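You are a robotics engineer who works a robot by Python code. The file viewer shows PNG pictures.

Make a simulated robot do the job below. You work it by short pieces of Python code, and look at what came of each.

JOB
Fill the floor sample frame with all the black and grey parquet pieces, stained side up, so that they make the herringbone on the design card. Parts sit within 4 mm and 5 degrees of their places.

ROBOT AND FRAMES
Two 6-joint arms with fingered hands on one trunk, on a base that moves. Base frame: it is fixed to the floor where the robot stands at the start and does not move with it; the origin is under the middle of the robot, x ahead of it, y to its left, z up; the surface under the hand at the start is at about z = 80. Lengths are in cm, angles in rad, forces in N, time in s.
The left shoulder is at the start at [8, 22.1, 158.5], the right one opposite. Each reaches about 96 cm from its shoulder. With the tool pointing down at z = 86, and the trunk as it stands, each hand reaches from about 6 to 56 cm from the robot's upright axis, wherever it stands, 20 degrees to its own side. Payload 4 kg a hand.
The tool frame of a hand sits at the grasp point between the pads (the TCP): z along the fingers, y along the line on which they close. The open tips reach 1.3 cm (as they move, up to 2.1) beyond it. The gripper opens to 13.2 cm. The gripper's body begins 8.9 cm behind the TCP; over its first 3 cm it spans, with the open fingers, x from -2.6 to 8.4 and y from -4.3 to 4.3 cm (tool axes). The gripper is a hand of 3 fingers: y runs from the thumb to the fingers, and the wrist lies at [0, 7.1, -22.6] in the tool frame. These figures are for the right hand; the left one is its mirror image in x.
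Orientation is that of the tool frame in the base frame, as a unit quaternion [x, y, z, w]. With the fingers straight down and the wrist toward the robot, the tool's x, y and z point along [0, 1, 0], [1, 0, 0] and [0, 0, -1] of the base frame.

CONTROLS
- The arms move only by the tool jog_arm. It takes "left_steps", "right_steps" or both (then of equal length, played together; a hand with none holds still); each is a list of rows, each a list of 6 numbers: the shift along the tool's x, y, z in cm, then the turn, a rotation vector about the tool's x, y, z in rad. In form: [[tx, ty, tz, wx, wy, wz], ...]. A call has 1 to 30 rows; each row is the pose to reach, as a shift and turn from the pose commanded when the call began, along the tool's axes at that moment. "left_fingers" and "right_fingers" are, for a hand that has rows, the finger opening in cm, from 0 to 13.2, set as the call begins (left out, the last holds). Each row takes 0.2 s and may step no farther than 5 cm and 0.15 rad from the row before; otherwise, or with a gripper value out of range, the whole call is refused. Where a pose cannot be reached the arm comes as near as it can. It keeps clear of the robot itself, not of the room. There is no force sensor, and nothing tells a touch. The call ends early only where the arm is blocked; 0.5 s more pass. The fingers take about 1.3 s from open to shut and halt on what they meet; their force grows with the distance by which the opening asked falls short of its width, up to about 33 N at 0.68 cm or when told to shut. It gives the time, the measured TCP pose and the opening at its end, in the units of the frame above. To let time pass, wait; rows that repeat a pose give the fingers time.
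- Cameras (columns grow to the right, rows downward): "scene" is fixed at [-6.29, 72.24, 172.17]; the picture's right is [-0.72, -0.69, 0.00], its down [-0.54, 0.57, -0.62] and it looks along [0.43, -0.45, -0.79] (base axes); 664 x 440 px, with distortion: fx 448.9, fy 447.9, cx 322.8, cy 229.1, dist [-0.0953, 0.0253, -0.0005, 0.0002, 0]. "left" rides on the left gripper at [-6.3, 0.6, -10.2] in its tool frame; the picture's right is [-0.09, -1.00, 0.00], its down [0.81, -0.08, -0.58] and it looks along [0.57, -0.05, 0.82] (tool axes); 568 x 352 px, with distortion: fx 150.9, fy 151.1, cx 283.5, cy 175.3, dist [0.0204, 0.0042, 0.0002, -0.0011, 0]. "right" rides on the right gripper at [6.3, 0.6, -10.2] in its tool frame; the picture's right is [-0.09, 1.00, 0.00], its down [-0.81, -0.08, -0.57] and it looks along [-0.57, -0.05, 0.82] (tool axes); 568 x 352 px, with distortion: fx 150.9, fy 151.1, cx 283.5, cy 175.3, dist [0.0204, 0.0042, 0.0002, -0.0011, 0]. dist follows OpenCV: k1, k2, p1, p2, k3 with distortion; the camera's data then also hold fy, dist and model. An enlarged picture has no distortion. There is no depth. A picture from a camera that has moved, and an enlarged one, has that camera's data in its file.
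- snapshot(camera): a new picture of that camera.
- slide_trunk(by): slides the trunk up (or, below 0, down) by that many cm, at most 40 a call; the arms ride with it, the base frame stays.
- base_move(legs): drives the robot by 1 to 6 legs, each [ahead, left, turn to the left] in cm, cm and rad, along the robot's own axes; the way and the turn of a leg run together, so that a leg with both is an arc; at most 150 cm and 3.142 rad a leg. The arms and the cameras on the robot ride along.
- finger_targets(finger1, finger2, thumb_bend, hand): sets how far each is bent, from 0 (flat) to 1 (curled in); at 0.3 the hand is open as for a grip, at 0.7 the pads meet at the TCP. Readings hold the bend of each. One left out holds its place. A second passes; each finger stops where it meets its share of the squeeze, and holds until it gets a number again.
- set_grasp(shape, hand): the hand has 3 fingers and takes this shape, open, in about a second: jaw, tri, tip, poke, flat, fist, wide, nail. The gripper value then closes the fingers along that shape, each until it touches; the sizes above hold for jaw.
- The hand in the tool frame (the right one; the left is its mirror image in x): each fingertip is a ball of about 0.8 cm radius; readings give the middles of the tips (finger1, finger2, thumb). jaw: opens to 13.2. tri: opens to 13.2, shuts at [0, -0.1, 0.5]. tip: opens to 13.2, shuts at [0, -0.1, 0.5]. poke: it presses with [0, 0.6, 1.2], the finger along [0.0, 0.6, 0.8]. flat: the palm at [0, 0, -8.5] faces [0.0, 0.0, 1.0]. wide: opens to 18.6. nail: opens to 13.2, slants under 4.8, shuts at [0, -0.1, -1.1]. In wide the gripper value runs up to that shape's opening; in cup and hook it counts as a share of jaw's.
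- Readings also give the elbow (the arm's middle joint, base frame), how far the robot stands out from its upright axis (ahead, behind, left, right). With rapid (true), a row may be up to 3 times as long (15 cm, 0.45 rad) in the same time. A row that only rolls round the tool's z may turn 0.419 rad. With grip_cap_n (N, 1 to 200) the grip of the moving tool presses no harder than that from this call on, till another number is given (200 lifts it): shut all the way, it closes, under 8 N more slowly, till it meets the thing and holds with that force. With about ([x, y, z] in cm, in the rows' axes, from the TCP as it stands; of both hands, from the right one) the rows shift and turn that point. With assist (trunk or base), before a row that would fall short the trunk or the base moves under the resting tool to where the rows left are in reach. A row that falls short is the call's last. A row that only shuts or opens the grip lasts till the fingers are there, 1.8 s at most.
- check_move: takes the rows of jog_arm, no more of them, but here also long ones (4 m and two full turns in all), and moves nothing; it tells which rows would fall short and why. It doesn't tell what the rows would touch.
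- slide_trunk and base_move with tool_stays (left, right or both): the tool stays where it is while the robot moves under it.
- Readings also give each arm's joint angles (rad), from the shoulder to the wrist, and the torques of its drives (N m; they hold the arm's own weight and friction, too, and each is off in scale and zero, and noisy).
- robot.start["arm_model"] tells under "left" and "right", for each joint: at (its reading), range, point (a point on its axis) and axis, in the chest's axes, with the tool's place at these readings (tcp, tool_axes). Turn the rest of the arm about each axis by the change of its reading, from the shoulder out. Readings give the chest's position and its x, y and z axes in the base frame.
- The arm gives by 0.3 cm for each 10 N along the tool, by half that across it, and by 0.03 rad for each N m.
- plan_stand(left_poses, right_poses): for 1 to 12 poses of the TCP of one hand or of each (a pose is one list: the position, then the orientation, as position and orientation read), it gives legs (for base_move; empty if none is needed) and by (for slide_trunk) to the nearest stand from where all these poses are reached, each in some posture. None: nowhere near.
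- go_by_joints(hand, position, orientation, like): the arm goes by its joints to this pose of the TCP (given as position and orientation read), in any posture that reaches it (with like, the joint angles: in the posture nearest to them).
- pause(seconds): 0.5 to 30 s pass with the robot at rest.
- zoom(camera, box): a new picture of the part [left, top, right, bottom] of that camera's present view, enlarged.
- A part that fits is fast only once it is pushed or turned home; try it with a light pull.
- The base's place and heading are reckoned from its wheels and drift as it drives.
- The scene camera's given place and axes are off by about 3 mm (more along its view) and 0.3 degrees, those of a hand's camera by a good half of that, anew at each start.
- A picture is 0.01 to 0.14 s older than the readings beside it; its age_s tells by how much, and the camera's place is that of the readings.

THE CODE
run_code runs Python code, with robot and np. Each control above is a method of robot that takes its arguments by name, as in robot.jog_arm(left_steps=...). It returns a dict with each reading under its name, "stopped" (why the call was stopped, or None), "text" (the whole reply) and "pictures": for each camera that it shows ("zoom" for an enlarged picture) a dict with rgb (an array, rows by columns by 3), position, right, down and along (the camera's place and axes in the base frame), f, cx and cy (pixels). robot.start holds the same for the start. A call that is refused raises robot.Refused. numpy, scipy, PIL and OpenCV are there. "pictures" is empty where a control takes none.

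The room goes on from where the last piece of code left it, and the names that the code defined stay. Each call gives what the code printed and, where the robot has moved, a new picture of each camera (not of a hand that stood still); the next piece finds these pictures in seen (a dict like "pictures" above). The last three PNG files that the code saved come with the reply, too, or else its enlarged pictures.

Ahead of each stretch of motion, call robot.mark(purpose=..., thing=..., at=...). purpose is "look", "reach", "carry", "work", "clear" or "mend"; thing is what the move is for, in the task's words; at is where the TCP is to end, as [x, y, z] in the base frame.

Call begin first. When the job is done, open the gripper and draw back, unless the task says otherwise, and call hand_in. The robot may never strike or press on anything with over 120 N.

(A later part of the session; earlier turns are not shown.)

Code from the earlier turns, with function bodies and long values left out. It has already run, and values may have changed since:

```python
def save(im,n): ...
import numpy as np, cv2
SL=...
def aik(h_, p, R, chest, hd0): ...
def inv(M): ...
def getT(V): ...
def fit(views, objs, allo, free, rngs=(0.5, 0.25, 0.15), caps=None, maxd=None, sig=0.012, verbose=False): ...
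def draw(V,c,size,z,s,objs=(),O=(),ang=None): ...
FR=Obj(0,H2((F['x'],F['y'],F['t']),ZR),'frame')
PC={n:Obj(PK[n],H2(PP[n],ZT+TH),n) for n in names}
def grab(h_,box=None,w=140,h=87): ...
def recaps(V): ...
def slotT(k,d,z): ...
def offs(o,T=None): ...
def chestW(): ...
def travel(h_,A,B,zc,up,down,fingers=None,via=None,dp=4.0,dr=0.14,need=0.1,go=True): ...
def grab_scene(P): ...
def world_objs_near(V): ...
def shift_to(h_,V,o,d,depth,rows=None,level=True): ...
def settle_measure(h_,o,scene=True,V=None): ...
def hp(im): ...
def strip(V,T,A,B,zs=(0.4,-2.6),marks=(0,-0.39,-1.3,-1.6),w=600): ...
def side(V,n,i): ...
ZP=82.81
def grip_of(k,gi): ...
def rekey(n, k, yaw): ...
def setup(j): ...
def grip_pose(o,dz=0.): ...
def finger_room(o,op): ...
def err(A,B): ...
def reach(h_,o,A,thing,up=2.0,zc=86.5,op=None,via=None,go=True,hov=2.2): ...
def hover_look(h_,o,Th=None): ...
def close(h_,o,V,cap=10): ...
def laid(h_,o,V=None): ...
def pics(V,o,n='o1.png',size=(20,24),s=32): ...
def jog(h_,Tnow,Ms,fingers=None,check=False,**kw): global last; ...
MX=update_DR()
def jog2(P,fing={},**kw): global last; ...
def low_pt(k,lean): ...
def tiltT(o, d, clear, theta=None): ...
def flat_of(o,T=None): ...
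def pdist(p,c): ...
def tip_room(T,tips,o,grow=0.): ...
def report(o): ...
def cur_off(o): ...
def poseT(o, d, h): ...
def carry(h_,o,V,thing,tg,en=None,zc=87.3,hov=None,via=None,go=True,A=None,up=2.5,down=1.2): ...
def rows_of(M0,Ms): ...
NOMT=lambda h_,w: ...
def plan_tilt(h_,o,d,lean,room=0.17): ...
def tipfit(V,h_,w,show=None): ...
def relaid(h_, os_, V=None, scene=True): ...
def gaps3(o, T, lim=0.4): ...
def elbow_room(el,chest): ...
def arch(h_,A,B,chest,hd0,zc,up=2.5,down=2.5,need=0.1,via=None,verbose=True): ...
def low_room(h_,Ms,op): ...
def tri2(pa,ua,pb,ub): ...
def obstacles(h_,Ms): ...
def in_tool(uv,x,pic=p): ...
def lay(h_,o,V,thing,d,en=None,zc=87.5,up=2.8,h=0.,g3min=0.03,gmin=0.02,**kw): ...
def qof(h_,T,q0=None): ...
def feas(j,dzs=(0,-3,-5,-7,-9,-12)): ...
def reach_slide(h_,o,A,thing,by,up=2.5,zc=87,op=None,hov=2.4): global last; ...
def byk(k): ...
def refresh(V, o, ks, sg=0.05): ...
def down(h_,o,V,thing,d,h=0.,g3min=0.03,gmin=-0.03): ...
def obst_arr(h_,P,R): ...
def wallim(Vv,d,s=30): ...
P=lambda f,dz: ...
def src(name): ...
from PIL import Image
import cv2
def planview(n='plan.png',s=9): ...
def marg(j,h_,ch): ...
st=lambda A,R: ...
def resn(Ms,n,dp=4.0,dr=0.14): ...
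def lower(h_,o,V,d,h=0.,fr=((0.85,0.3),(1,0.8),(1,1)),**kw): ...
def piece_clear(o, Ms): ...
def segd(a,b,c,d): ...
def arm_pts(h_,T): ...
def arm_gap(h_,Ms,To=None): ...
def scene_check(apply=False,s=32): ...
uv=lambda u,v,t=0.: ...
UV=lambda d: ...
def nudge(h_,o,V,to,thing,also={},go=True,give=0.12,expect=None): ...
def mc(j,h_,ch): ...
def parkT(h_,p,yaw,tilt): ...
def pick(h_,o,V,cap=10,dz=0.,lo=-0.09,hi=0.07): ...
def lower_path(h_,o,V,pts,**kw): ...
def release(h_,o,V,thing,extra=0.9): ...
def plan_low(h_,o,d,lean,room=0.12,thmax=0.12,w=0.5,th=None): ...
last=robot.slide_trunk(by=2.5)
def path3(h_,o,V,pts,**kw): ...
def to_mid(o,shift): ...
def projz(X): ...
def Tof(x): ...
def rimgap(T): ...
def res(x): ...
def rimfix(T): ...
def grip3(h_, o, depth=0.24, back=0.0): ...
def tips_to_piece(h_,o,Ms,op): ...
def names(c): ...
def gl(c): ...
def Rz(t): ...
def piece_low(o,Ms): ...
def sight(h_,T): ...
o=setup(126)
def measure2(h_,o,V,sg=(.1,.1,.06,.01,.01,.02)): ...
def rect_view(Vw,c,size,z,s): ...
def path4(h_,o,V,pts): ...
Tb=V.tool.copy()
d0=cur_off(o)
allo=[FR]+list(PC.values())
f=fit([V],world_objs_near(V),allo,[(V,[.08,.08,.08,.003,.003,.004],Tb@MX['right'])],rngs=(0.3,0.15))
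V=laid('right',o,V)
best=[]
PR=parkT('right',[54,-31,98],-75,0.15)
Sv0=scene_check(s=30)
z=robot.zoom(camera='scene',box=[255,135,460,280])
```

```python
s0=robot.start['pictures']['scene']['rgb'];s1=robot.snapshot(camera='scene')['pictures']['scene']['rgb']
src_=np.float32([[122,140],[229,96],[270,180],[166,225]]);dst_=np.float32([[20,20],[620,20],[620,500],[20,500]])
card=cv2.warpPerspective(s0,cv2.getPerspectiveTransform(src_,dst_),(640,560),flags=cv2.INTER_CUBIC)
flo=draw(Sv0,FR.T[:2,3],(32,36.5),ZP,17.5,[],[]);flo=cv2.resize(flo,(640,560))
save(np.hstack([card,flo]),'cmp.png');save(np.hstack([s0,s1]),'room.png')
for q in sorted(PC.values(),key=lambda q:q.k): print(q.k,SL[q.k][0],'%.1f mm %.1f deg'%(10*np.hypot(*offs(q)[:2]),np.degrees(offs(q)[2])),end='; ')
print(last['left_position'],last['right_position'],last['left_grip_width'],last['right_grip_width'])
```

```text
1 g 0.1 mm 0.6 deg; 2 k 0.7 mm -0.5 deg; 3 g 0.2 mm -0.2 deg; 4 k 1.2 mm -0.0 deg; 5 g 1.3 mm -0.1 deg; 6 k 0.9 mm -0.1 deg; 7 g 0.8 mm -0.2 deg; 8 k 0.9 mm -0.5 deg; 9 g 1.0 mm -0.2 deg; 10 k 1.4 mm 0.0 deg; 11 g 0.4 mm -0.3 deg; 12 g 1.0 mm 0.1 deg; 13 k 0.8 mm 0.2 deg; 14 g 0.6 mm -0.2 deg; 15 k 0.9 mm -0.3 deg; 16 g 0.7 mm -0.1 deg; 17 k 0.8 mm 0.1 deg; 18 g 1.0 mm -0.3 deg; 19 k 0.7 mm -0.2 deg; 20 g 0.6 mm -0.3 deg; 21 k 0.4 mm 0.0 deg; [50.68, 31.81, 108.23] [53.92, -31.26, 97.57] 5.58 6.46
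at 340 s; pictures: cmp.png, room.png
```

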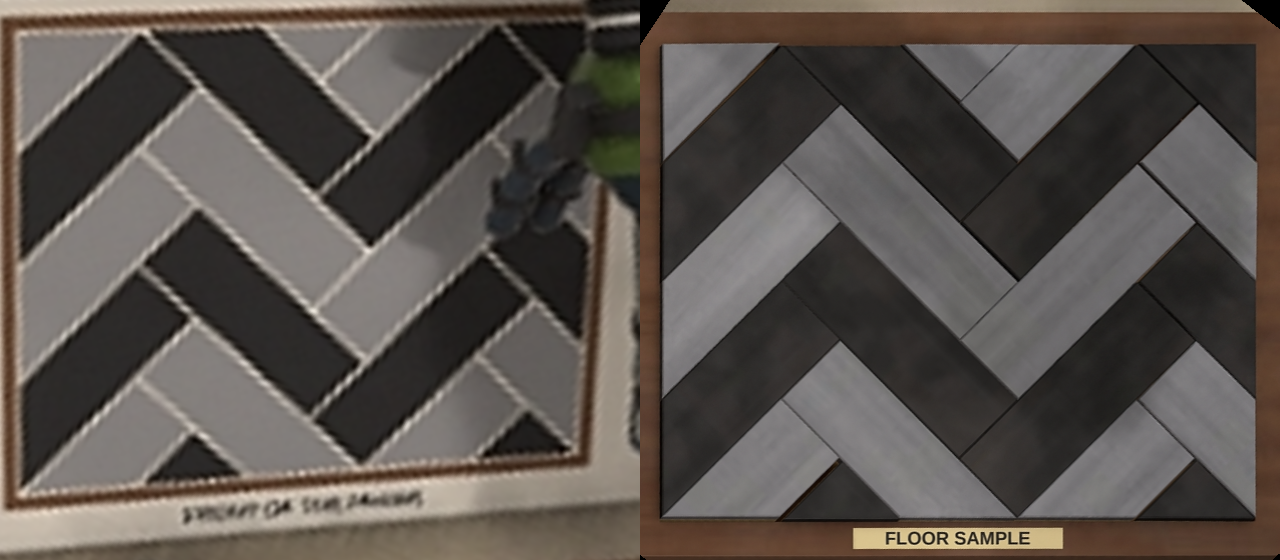

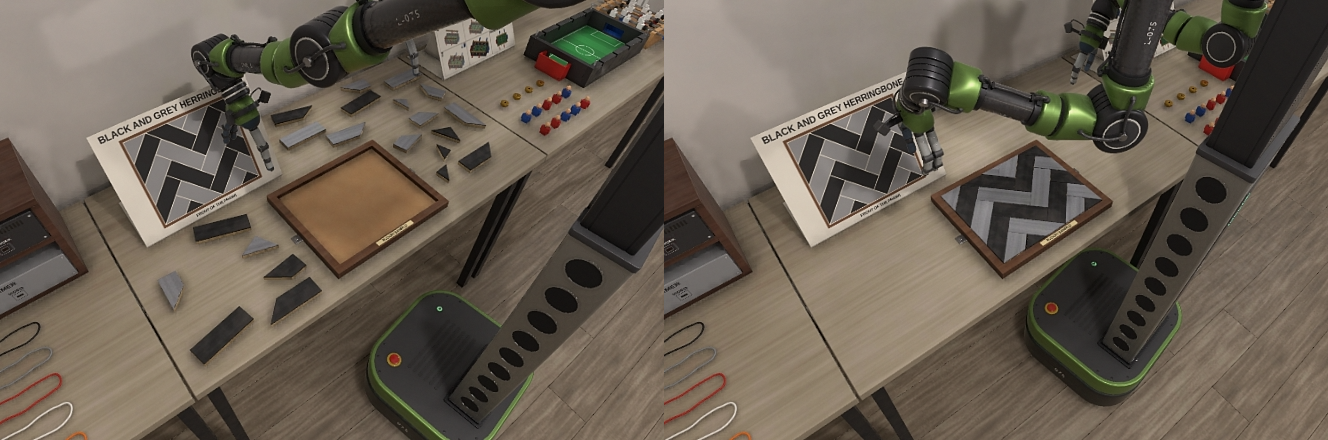

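Request:
hand_in()

```text
Handed in.
```

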